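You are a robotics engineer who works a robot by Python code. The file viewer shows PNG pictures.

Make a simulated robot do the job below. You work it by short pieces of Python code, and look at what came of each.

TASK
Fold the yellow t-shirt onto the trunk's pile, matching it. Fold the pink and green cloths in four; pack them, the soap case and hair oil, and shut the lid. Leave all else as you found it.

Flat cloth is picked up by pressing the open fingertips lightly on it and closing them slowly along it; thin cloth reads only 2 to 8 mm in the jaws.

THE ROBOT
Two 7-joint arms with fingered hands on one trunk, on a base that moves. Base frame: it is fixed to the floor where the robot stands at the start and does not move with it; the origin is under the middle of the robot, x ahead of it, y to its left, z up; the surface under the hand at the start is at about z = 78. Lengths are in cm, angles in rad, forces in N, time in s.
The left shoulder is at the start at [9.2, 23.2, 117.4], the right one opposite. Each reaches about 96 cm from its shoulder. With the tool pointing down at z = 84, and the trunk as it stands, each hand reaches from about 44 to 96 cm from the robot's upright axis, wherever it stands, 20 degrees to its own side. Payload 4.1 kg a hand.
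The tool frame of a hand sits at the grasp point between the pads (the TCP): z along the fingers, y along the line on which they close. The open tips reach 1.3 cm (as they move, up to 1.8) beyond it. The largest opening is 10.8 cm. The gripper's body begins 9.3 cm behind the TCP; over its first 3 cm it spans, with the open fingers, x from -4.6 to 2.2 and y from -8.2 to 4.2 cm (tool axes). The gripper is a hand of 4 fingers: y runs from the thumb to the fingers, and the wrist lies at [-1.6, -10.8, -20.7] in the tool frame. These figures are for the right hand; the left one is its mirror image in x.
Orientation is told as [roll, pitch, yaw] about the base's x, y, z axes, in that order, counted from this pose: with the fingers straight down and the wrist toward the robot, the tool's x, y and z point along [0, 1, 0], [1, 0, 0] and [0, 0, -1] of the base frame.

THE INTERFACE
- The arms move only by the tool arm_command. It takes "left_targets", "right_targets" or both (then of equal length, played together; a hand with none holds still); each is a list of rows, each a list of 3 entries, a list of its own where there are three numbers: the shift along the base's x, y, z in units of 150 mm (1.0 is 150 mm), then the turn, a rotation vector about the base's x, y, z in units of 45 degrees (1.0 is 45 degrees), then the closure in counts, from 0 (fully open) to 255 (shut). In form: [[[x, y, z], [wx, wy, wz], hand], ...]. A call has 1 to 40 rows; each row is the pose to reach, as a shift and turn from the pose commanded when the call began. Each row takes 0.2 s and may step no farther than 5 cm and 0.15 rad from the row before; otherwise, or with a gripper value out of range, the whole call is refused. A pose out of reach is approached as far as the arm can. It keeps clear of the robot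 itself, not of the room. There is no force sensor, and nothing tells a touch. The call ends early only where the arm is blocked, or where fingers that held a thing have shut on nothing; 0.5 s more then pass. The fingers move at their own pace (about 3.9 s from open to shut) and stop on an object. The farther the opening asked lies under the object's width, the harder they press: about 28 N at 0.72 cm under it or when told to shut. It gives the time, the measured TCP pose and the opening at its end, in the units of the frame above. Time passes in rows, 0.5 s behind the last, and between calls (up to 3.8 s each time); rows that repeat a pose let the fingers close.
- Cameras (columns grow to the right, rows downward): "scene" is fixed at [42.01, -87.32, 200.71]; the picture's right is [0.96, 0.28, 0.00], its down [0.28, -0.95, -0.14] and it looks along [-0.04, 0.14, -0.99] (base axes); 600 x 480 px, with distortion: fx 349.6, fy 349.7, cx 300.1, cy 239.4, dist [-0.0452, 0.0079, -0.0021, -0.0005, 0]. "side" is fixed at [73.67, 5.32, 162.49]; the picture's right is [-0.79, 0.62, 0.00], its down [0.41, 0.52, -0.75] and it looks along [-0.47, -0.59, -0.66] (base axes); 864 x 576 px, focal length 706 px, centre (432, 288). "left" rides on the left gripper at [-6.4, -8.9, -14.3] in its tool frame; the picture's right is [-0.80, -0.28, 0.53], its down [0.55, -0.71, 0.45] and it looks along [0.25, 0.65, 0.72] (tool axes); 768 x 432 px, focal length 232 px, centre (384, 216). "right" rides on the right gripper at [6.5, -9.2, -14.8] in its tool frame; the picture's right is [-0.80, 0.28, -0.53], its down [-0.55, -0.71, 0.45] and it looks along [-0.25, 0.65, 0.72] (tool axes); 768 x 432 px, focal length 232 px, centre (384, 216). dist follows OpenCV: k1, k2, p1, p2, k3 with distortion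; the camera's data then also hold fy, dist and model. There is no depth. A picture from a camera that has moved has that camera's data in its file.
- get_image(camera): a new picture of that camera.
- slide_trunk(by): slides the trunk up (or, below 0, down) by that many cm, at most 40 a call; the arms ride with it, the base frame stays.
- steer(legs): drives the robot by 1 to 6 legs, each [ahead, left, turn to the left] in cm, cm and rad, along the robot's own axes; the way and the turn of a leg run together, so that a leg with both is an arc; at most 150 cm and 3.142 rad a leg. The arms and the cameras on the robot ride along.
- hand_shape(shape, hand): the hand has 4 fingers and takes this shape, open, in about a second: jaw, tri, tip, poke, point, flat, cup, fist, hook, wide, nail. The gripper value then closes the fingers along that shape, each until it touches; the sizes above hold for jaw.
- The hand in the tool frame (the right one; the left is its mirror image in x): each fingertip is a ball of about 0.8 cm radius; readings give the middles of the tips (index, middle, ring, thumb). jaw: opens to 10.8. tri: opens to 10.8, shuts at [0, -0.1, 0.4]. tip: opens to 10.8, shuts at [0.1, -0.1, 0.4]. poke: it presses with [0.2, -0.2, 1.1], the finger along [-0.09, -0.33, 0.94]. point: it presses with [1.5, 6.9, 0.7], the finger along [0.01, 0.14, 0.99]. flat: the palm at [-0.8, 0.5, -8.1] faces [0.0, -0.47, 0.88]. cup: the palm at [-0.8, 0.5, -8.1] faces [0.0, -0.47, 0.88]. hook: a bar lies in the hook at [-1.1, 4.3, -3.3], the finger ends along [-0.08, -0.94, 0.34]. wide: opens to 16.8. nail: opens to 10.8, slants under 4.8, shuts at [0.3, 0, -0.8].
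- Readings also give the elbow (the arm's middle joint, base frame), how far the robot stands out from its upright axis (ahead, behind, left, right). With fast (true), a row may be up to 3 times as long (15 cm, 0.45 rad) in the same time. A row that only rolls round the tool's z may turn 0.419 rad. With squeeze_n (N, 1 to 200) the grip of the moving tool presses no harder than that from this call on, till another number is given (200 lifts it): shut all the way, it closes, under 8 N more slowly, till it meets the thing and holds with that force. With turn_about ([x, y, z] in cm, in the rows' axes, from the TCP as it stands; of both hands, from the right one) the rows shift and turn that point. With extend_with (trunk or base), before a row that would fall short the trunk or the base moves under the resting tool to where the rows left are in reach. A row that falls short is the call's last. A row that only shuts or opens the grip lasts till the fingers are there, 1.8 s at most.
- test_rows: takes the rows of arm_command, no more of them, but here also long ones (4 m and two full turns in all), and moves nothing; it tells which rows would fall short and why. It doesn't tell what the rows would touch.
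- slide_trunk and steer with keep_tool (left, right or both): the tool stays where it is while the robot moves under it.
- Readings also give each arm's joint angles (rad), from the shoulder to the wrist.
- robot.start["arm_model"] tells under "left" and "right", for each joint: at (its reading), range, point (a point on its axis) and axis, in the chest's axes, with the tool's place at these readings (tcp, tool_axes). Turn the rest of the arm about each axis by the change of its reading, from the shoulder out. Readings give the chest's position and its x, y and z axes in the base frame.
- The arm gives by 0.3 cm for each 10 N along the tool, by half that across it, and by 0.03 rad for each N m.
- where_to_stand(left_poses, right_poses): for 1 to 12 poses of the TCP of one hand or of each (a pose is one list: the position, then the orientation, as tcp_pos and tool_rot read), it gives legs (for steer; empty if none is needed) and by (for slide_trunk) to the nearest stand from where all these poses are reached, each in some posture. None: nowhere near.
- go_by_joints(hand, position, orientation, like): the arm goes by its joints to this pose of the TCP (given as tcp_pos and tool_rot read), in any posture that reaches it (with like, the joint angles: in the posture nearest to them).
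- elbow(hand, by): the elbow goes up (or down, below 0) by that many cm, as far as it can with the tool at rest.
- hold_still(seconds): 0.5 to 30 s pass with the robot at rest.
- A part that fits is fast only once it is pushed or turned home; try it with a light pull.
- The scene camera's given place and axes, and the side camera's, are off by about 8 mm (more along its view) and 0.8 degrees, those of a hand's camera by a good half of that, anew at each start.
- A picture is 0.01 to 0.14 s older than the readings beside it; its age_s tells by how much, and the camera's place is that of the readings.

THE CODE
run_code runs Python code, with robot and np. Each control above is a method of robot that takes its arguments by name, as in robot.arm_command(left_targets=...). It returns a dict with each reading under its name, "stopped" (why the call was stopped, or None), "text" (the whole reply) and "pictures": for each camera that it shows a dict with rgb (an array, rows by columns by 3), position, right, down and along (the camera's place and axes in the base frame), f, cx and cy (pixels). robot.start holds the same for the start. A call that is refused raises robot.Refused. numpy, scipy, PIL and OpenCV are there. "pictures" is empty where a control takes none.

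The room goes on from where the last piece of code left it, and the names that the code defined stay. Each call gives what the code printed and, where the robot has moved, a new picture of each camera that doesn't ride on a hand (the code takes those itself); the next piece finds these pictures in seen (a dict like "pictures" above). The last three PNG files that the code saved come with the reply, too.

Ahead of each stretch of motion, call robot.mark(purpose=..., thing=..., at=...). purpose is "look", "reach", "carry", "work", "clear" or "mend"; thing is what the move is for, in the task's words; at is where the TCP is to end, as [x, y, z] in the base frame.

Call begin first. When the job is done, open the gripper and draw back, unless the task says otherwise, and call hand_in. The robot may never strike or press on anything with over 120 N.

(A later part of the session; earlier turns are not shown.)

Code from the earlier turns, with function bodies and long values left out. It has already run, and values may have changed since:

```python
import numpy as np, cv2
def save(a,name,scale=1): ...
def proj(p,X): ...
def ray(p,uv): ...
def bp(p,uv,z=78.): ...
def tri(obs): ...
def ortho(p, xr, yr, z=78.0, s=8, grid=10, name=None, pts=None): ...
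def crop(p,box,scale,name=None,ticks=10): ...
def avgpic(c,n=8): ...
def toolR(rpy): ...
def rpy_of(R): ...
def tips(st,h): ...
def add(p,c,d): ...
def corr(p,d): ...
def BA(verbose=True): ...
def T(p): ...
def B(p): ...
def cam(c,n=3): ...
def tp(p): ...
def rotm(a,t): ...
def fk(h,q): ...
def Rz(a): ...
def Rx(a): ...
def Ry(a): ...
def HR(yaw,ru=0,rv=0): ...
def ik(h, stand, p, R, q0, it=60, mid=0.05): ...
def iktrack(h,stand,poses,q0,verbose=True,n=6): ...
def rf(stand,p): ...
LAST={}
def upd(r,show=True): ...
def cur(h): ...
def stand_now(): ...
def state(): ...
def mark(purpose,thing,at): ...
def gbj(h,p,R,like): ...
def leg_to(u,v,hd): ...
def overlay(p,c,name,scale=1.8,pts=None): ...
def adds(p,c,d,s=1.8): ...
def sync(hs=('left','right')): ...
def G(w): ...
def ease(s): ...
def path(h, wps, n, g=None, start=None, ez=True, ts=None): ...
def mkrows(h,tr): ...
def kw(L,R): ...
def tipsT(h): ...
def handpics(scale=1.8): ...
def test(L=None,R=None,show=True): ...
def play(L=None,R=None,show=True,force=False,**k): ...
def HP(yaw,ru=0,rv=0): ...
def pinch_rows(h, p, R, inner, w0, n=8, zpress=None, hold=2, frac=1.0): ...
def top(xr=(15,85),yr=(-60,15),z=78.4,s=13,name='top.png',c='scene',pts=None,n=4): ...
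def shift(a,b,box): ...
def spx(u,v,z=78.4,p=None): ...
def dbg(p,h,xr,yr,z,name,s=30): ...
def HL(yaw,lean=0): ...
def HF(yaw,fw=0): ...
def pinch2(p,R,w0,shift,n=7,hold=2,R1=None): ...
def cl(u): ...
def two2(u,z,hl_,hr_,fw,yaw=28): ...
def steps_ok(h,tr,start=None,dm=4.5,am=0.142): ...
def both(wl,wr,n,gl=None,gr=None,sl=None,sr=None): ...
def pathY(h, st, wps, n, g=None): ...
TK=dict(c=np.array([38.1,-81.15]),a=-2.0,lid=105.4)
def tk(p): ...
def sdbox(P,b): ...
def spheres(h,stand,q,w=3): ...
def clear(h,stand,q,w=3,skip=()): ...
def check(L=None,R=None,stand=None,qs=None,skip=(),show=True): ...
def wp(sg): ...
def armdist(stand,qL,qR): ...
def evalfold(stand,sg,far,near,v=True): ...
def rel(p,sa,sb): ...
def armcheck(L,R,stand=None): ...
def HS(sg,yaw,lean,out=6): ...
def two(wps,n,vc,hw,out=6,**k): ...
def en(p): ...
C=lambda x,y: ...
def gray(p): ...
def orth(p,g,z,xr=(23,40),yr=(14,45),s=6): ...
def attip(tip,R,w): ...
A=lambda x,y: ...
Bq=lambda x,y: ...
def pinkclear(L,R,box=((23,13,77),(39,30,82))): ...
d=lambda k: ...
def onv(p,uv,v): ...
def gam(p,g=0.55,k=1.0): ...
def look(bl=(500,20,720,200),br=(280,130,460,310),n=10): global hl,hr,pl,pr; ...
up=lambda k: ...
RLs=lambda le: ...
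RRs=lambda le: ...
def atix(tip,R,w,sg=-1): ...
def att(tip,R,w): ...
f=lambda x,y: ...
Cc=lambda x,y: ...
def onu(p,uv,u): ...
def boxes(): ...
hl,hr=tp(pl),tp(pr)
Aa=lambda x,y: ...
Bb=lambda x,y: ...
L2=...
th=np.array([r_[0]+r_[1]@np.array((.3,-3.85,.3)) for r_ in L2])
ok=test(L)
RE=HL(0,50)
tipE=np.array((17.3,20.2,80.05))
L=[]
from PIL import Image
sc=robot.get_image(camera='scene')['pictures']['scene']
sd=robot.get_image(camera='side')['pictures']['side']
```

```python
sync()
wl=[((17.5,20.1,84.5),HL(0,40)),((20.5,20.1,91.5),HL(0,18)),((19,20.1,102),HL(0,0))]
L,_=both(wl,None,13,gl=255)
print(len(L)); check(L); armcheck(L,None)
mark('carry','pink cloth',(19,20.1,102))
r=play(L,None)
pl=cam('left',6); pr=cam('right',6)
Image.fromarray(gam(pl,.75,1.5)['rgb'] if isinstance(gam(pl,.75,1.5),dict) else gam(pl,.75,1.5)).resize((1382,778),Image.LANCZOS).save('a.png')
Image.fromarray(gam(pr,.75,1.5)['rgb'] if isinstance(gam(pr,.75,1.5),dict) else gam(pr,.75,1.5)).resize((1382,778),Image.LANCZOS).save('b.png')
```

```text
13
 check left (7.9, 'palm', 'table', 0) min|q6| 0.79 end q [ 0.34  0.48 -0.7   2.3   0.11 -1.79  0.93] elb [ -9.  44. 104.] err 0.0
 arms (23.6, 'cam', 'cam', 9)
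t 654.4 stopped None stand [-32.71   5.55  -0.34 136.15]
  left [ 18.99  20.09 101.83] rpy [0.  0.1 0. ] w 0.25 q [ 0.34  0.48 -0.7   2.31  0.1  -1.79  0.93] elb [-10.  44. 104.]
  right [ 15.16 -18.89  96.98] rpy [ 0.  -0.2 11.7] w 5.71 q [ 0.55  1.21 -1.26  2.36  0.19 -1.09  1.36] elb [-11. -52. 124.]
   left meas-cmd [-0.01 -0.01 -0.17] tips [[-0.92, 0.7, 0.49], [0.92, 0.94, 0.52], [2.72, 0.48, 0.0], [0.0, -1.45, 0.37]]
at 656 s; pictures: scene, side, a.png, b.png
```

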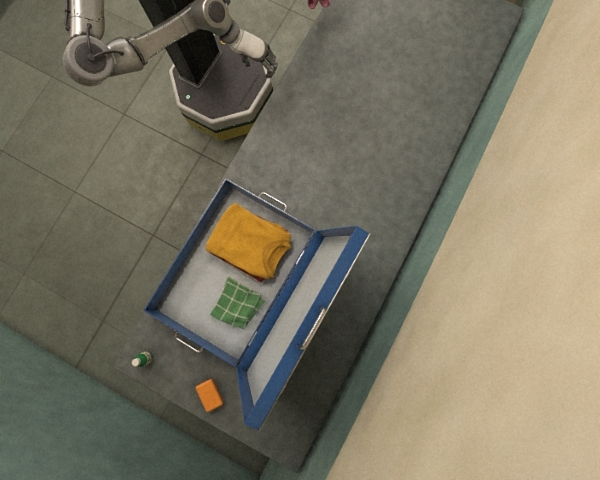

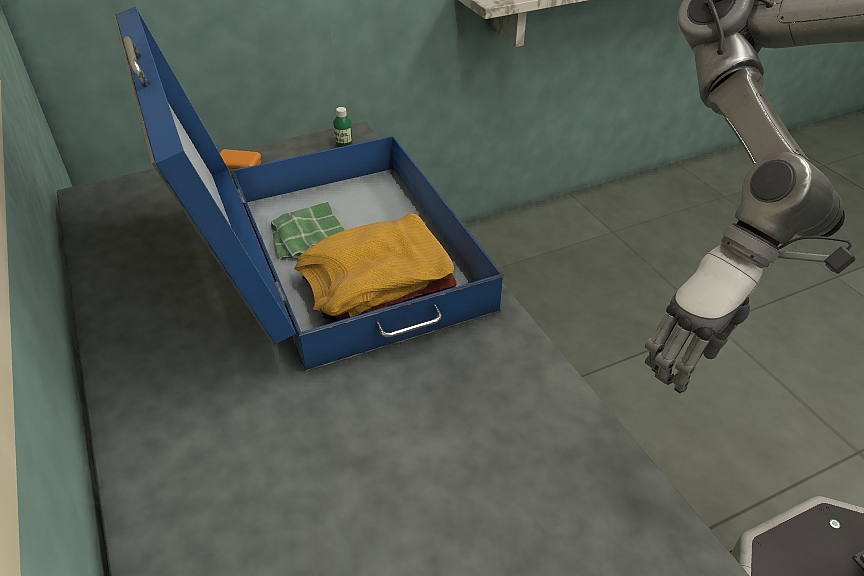

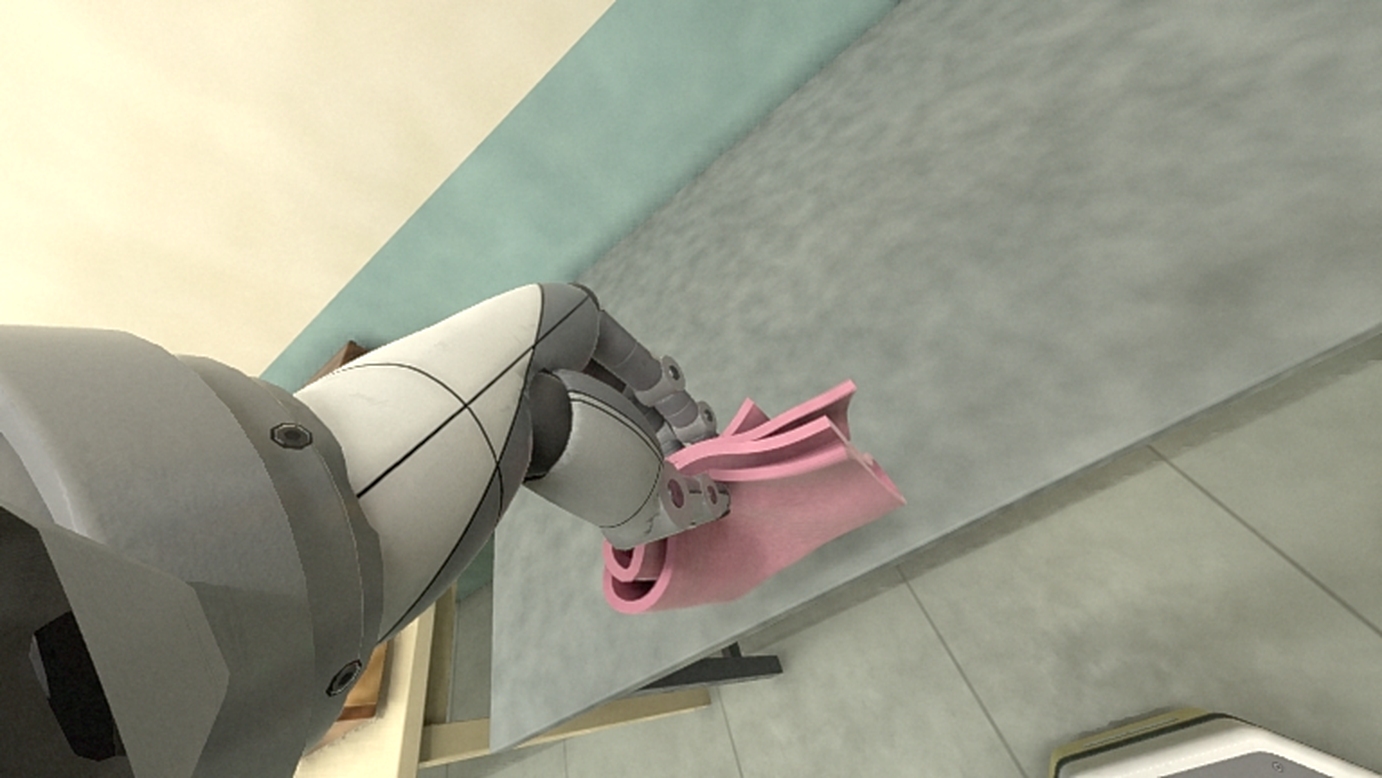

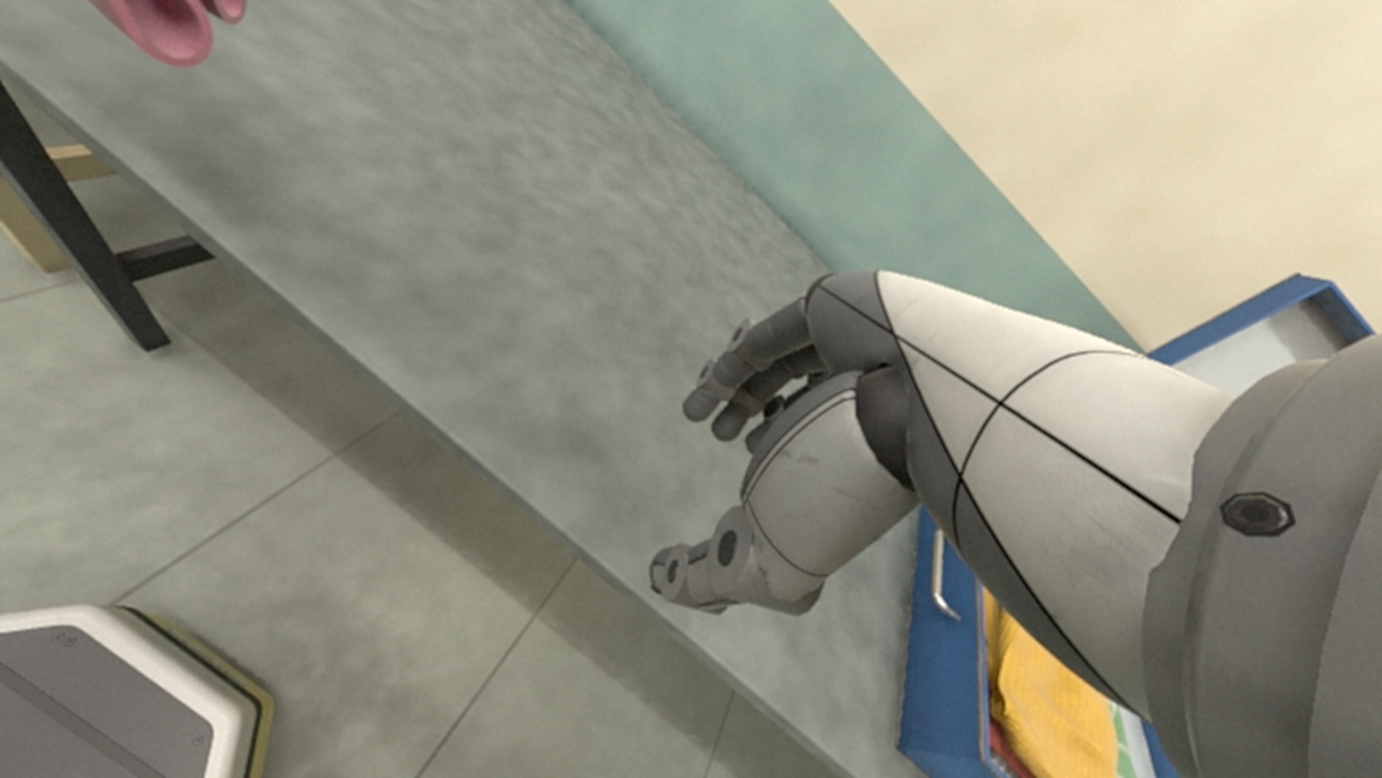

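```python
look((320,190,520,360),(30,0,190,70),n=10)
sc=cam('scene',10)
crop(gam(sc,.8,1.3),(290,0,350,30),16,'c.png',ticks=10)
```

```text
at 656 s; pictures: a.png, b.png, c.png
```

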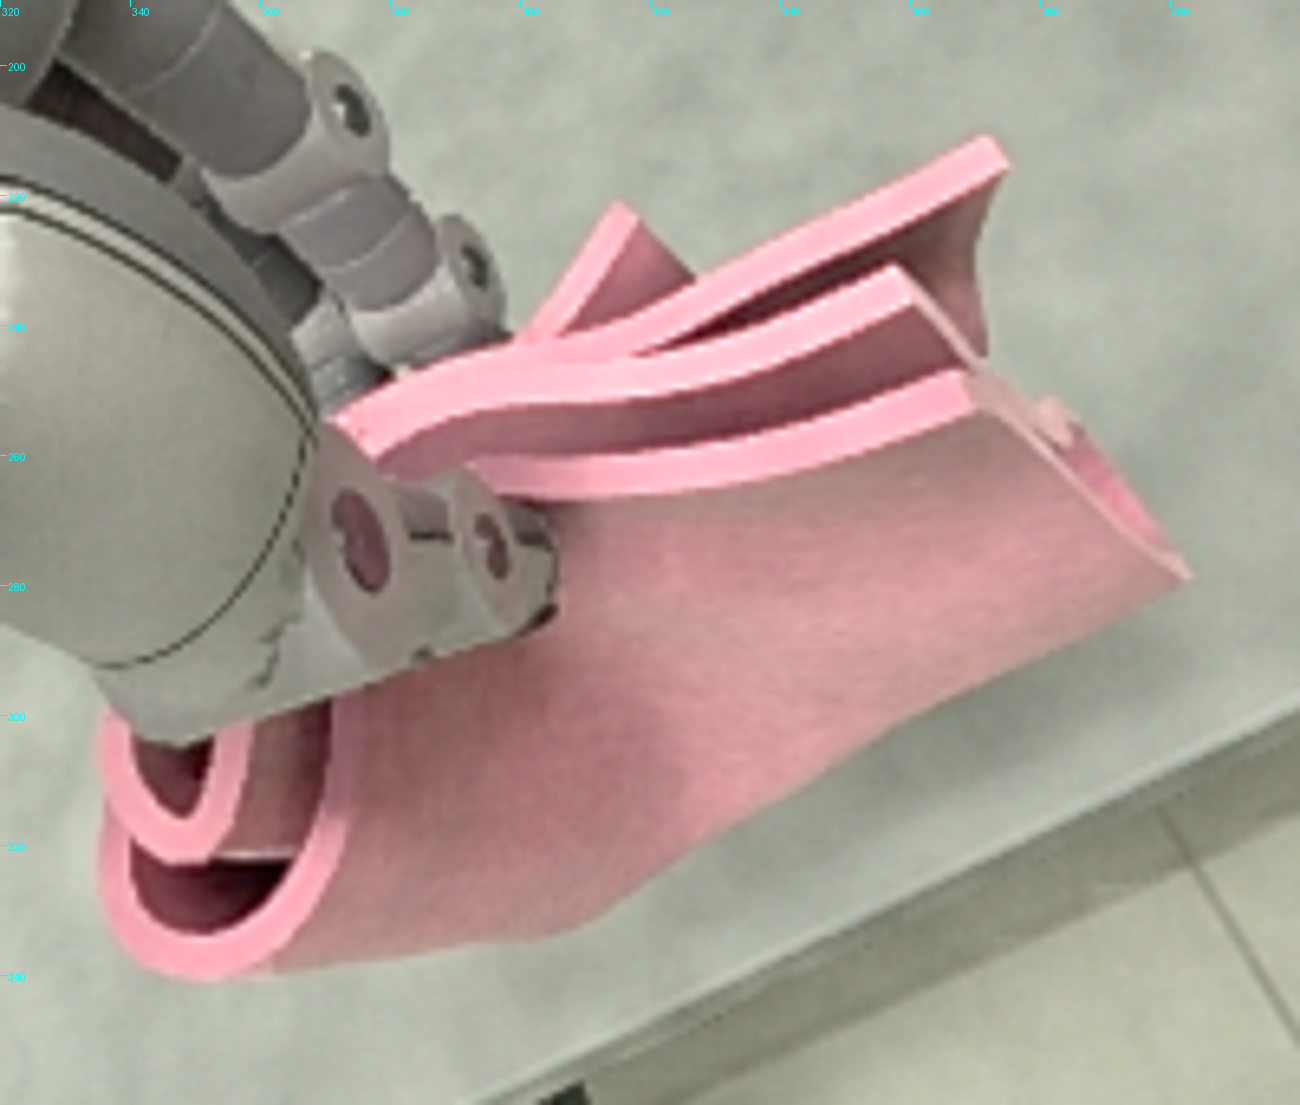

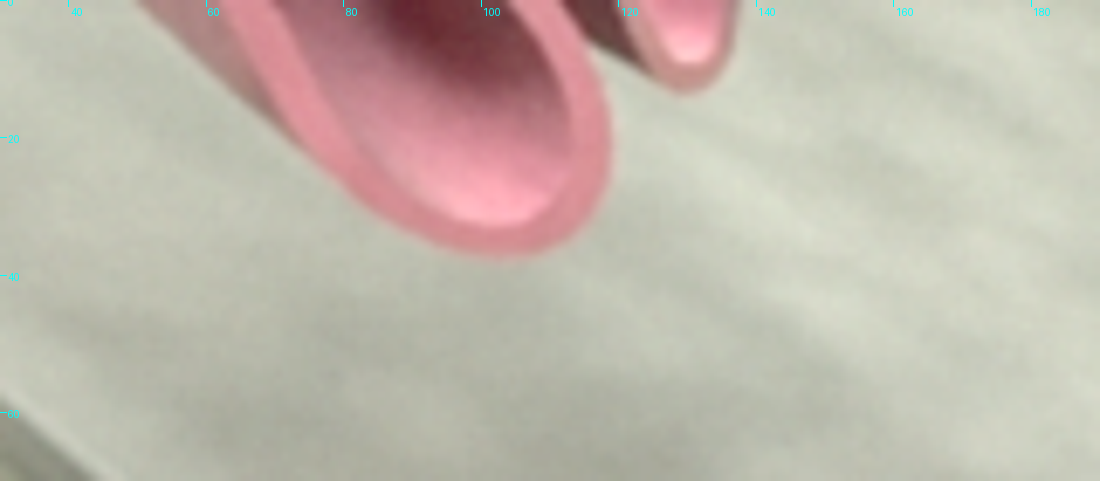

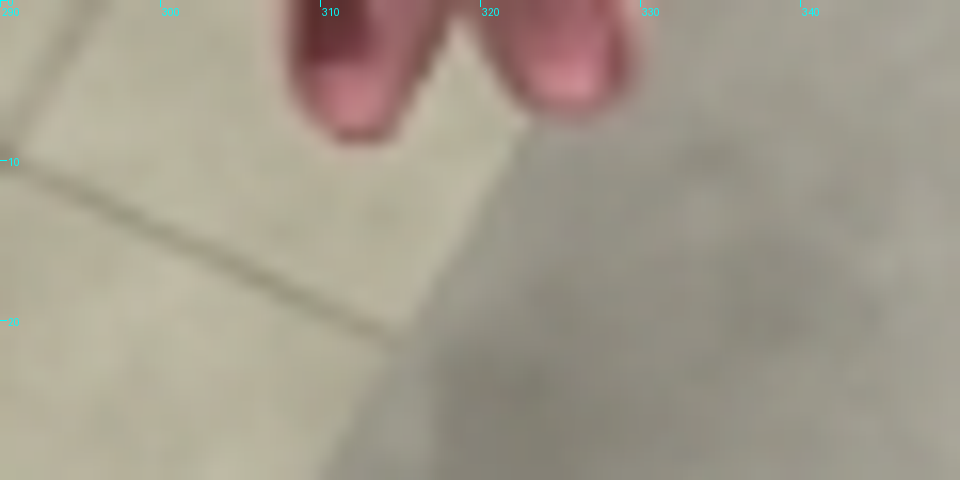

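```python
s0=stand_now()
for tgt in [(-14,-102,0),(-16,-100,0),(-18,-98,0)]:
    w={'left':(99,),'right':(99,)}
    for s in np.linspace(0,1,23):
        st=(s0[0]+(tgt[0]-s0[0])*s,s0[1]+(tgt[1]-s0[1])*s,s0[2]*(1-s),s0[3])
        for h in w:
            c=clear(h,st,np.array(LAST[h+'_joint angles']),3)+(round(s,2),)
            if c[0]<w[h][0]: w[h]=c
    print(tgt,w)
    st=tgt+(136.1,)
    iktrack('left',st,[((28,-88.5,99),HL(0,0)),((24.5,-88.5,90),HL(0,0)),((30,-88.5,85),HL(0,-15)),((34.3,-88.5,80.5),HL(0,-30))],LAST['left_joint angles'])
print(TK)
```

```text
(-14, -102, 0) {'left': (14.4, 'elbow', 'front', np.float64(1.0)), 'right': (3.3, 'elbow', 'endwall', np.float64(1.0))}
left [ 28.  -88.5  99. ] err 0.00 margin 0.05 q [ 0.16  0.48 -0.88  2.46 -0.13 -1.81  0.98] elbow [  1. -63. 102.]
left [ 24.5 -88.5  90. ] err 0.00 margin 0.21 q [-0.04  0.52 -0.96  2.3  -0.3  -1.52  1.03] elbow [ -7. -62. 102.]
left [ 30.  -88.5  85. ] err 0.00 margin 0.43 q [ 0.14  0.46 -0.84  2.07  0.1  -1.57  0.96] elbow [  1. -64. 101.]
left [ 34.3 -88.5  80.5] err 0.00 margin 0.42 q [ 0.33  0.41 -0.79  1.75  0.43 -1.59  0.89] elbow [  8. -66. 103.]
(-16, -100, 0) {'left': (15.7, 'elbow', 'front', np.float64(1.0)), 'right': (5.3, 'elbow', 'endwall', np.float64(1.0))}
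left [ 28.  -88.5  99. ] err 0.00 margin 0.12 q [ 0.22  0.44 -0.89  2.4  -0.11 -1.82  0.99] elbow [  2. -63. 102.]
left [ 24.5 -88.5  90. ] err 0.00 margin 0.26 q [ 0.03  0.48 -0.98  2.25 -0.28 -1.55  1.05] elbow [ -6. -61. 101.]
left [ 30.  -88.5  85. ] err 0.00 margin 0.43 q [ 0.2   0.41 -0.85  2.    0.11 -1.58  0.97] elbow [  1. -63. 101.]
left [ 34.3 -88.5  80.5] err 0.00 margin 0.43 q [ 0.38  0.36 -0.8   1.67  0.43 -1.58  0.89] elbow [  8. -66. 103.]
(-18, -98, 0) {'left': (16.3, 'thumb', 'tleft', np.float64(0.73)), 'right': (7.3, 'elbow', 'endwall', np.float64(1.0))}
left [ 28.  -88.5  99. ] err 0.00 margin 0.18 q [ 0.28  0.39 -0.9   2.33 -0.09 -1.82  1.  ] elbow [  2. -63. 102.]
left [ 24.5 -88.5  90. ] err 0.00 margin 0.32 q [ 0.1   0.43 -0.99  2.2  -0.25 -1.57  1.06] elbow [ -5. -61. 101.]
left [ 30.  -88.5  85. ] err 0.00 margin 0.43 q [ 0.26  0.37 -0.86  1.94  0.12 -1.58  0.98] elbow [  2. -63. 101.]
left [ 34.3 -88.5  80.5] err 0.00 margin 0.44 q [ 0.44  0.32 -0.82  1.59  0.44 -1.56  0.9 ] elbow [  8. -66. 104.]
{'c': array([ 38.1 , -81.15]), 'a': -2.0, 'lid': 105.4}
at 656 s; pictures: none, as the robot has not moved
```

```python
mark('carry','pink cloth',(35.6,-83.6,101.8))
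upd(robot.steer(legs=[leg_to(-16.5,-98.5,0)])); sync()
look((300,150,560,400),(30,0,400,300),n=8)
sd=cam('side',6)
crop(gam(sd,.8,1.3),(150,60,520,380),3.4,'c.png',ticks=20)
```

```text
t 661.7 stopped None stand [-18.02 -98.7   -0.91 136.15]
  left [ 34.45 -84.51 101.8 ] rpy [-0.1  0.2 -0.3] w 0.17 q [ 0.34  0.48 -0.7   2.31  0.1  -1.79  0.93] elb [  6. -60. 104.]
  right [  30.47 -123.48   96.98] rpy [-0.  -0.2 11.5] w 5.71 q [ 0.55  1.21 -1.26  2.36  0.19 -1.09  1.36] elb [   4. -157.  124.]
at 662 s; pictures: scene, side, a.png, b.png, c.png
```

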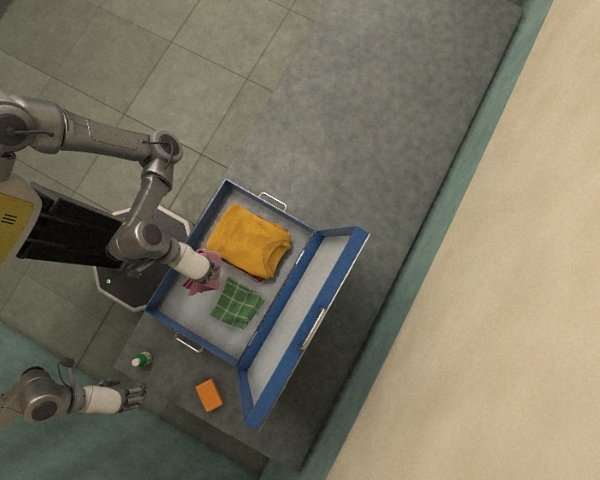

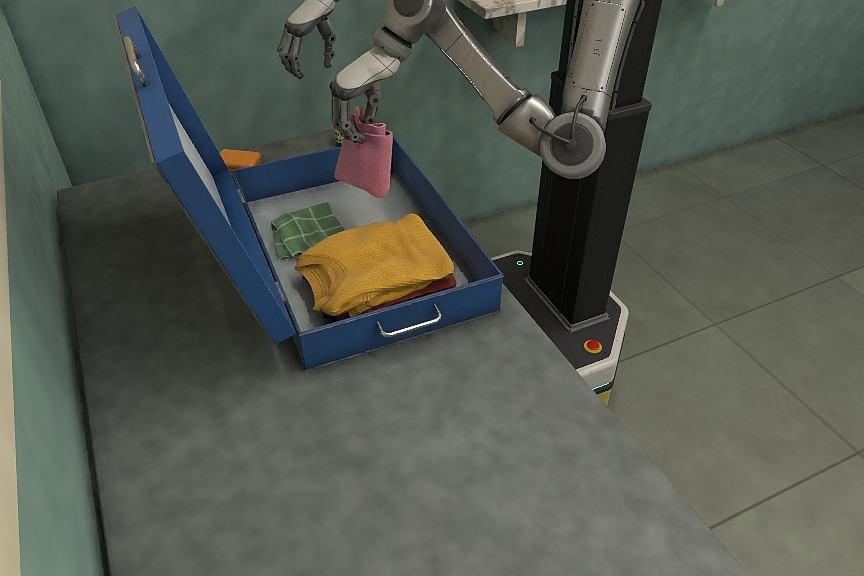

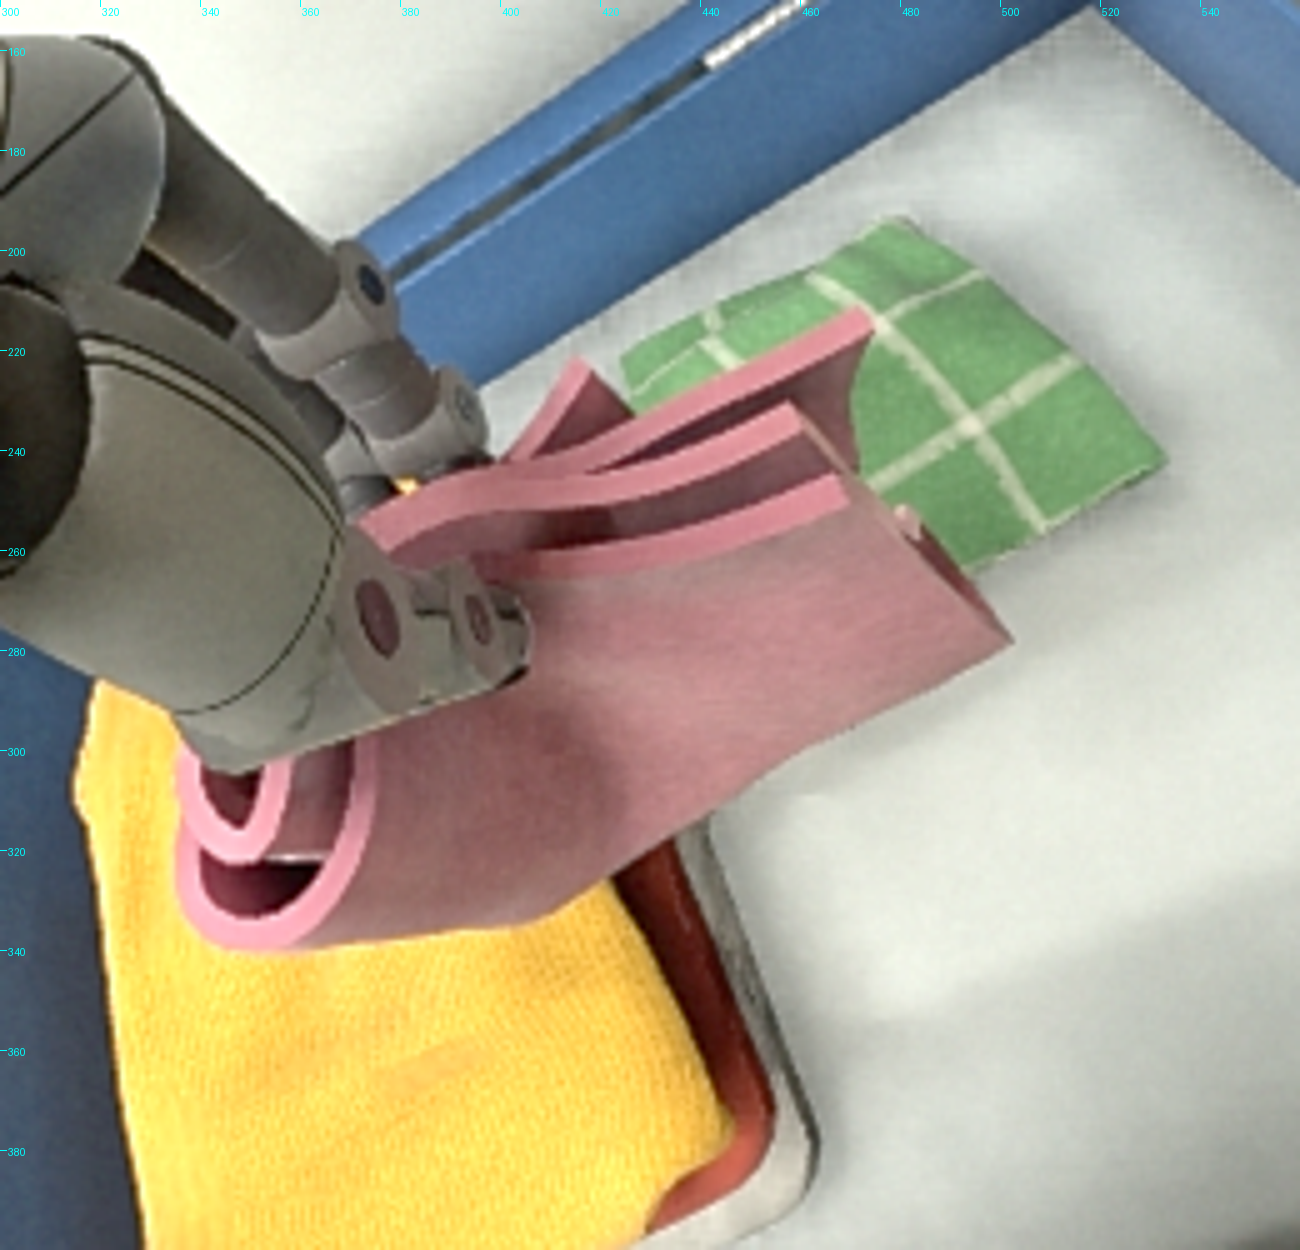

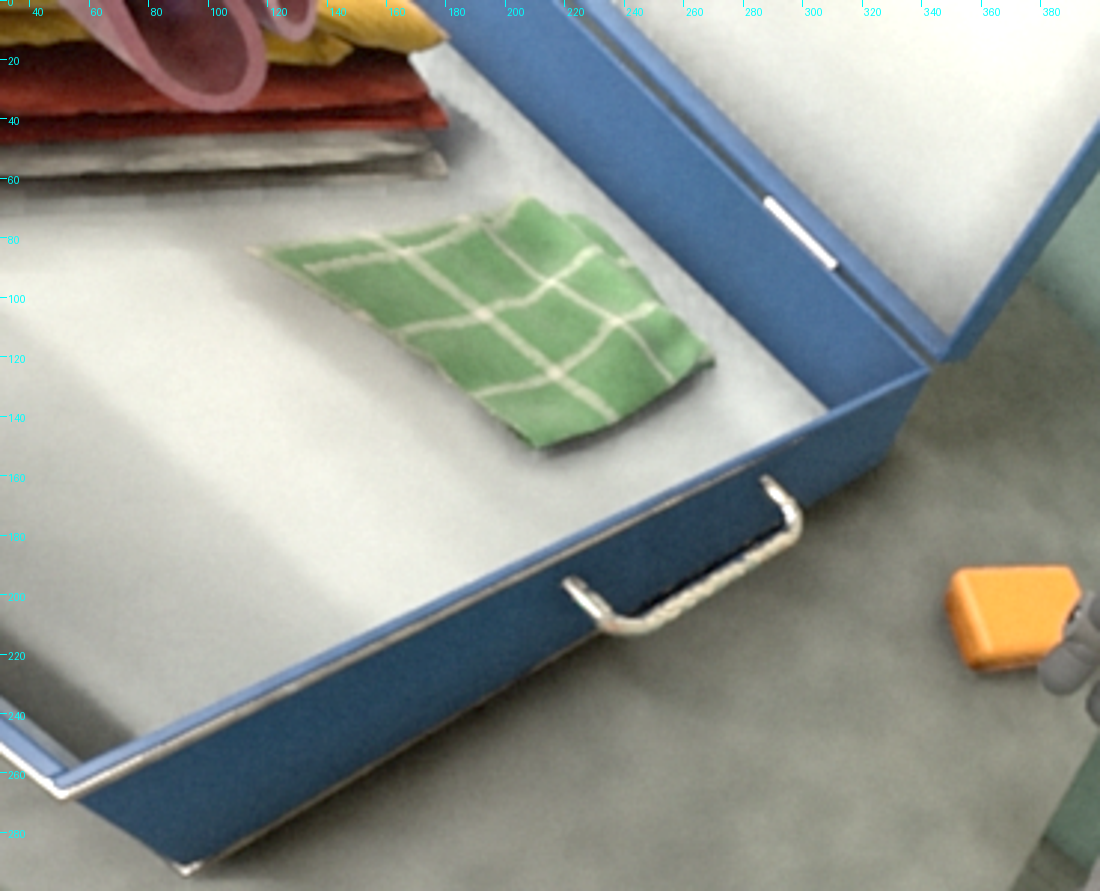

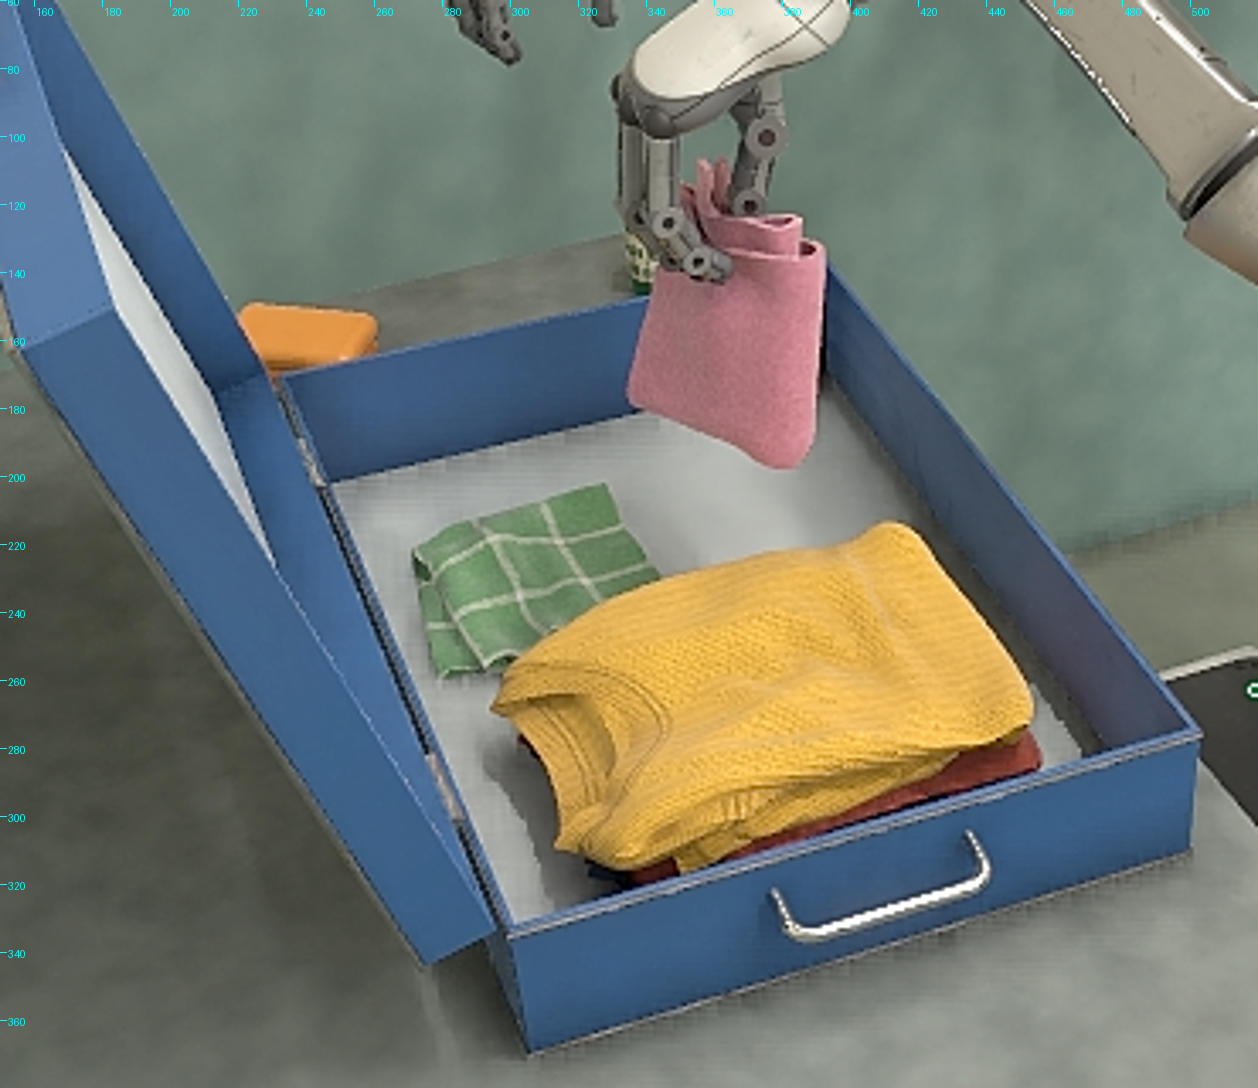

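```python
hs=tp(sd); sc=cam('scene',8); hc=tp(sc)
print('roll bottom',tri([(hs,(381,197)),(hl,(408,333))]))
print('roll top',tri([(hs,(391,133)),(hl,(348,339))]))
print('thumb half bottom right',tri([(hl,(502,279)),(hr,(95,37))]))
print('finger half bottom right',tri([(hs,(335,178)),(hr,(130,13))]))
print(proj(hs,np.array([cur('left')[0]])))
crop(gam(sc,.8,1.2),(140,190,300,370),6.5,'a.png',ticks=10)
ortho(hc,(15,60),(-130,-70),z=78.6,s=20,grid=5,name='b.png');
```

```text
roll bottom (array([ 32.43, -79.33,  90.48]), [0.693231674389319, 0.6932316743893061])
roll top (array([ 30.28, -79.87, 102.67]), [0.1516385636650433, 0.1516385636650503])
thumb half bottom right (array([ 32.57, -91.32,  90.26]), [0.2634055816283373, 0.2634055816283441])
finger half bottom right (array([ 38.01, -88.8 ,  90.54]), [0.5737481343219738, 0.57374813432195])
[[359.78 130.72]]
at 662 s; pictures: a.png, b.png
```

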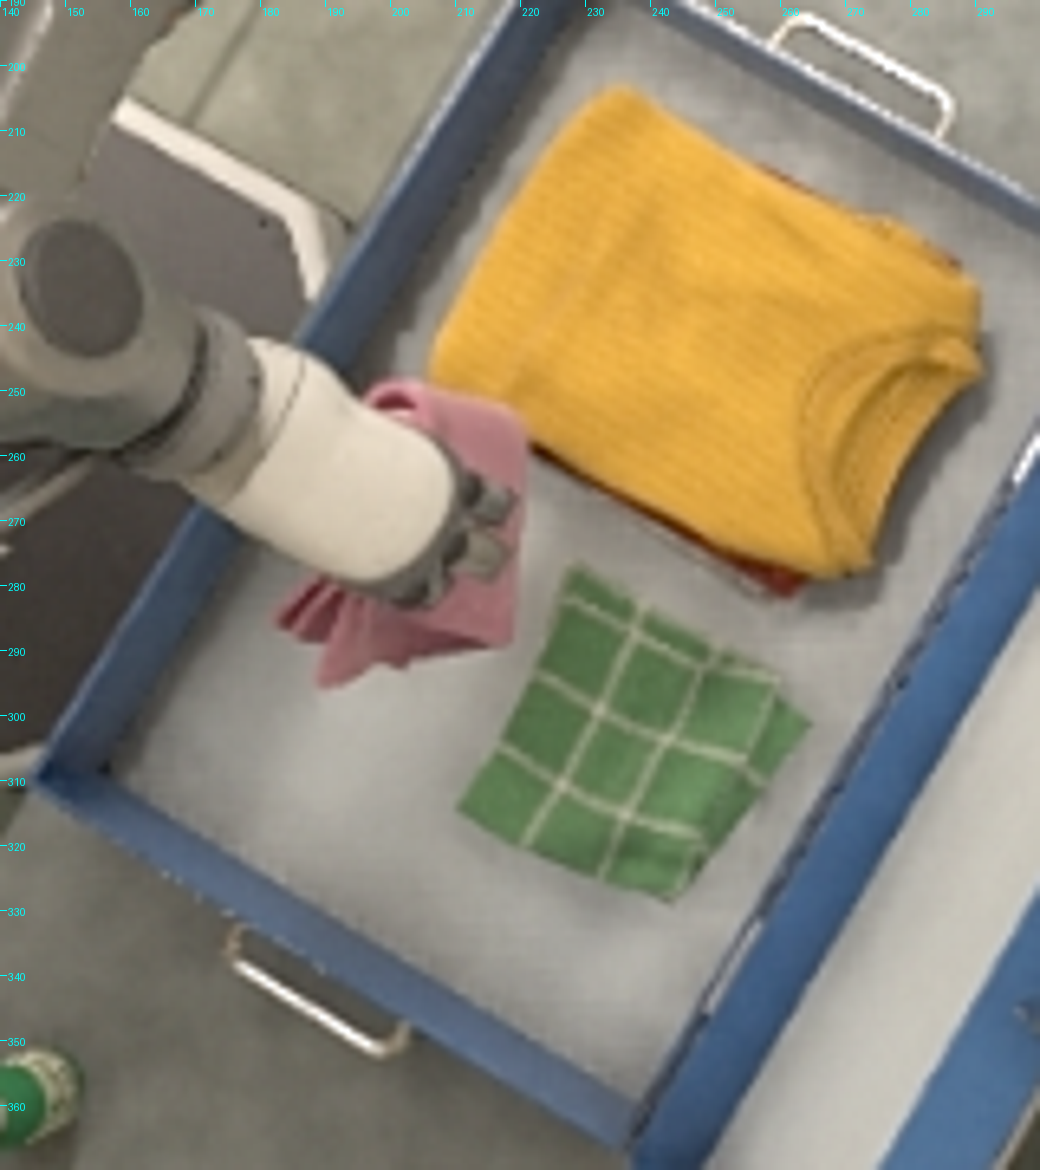

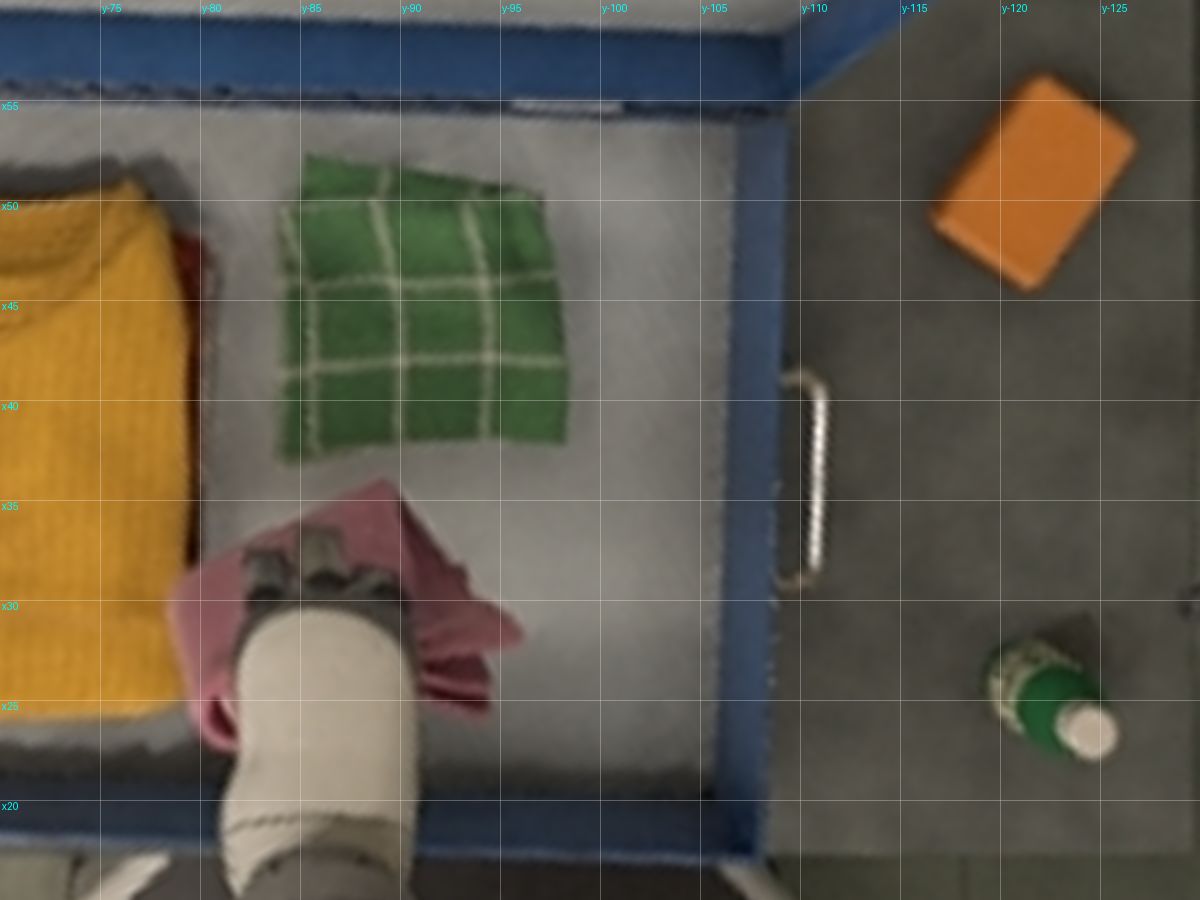

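```python
wl=[((30,-88.6,97.5),HL(-12,0)),((26.5,-88.8,92.2),HL(-20,0)),((22.5,-88.8,91.0),HL(-20,0))]
L,_=both(wl,None,14,gl=255)
print(len(L)); check(L); armcheck(L,None)
mark('carry','pink cloth',(22.5,-88.8,91))
r=play(L,None)
look((300,150,560,400),(0,0,300,240),n=8)
sd=cam('side',6); hs=tp(sd)
crop(gam(sd,.8,1.3),(300,100,500,280),6,'c.png',ticks=20)
```

```text
14
 check left (5.2, 'thumb', 'front', 13) min|q6| 1.40 end q [ 0.07  0.57 -0.97  2.32 -0.09 -1.4   0.8 ] elb [ -6. -57. 103.] err 0.0
 arms (21.2, 'cam', 'cam', 5)
t 665.0 stopped None stand [-18.02 -98.7   -0.91 136.14]
  left [ 22.5  -88.76  91.01] rpy [  0.2   0.  -20. ] w 0.21 q [ 0.05  0.56 -0.97  2.33 -0.11 -1.4   0.8 ] elb [ -6. -57. 102.]
  right [  30.46 -123.49   96.98] rpy [-0.  -0.2 11.5] w 5.71 q [ 0.55  1.21 -1.26  2.36  0.2  -1.09  1.36] elb [   4. -157.  124.]
   left meas-cmd [0.   0.04 0.01] tips [[-0.9, 0.76, 0.53], [1.0, 0.91, 0.48], [2.71, 0.43, 0.04], [0.0, -1.45, 0.37]]
at 665 s; pictures: scene, side, a.png, b.png, c.png
```

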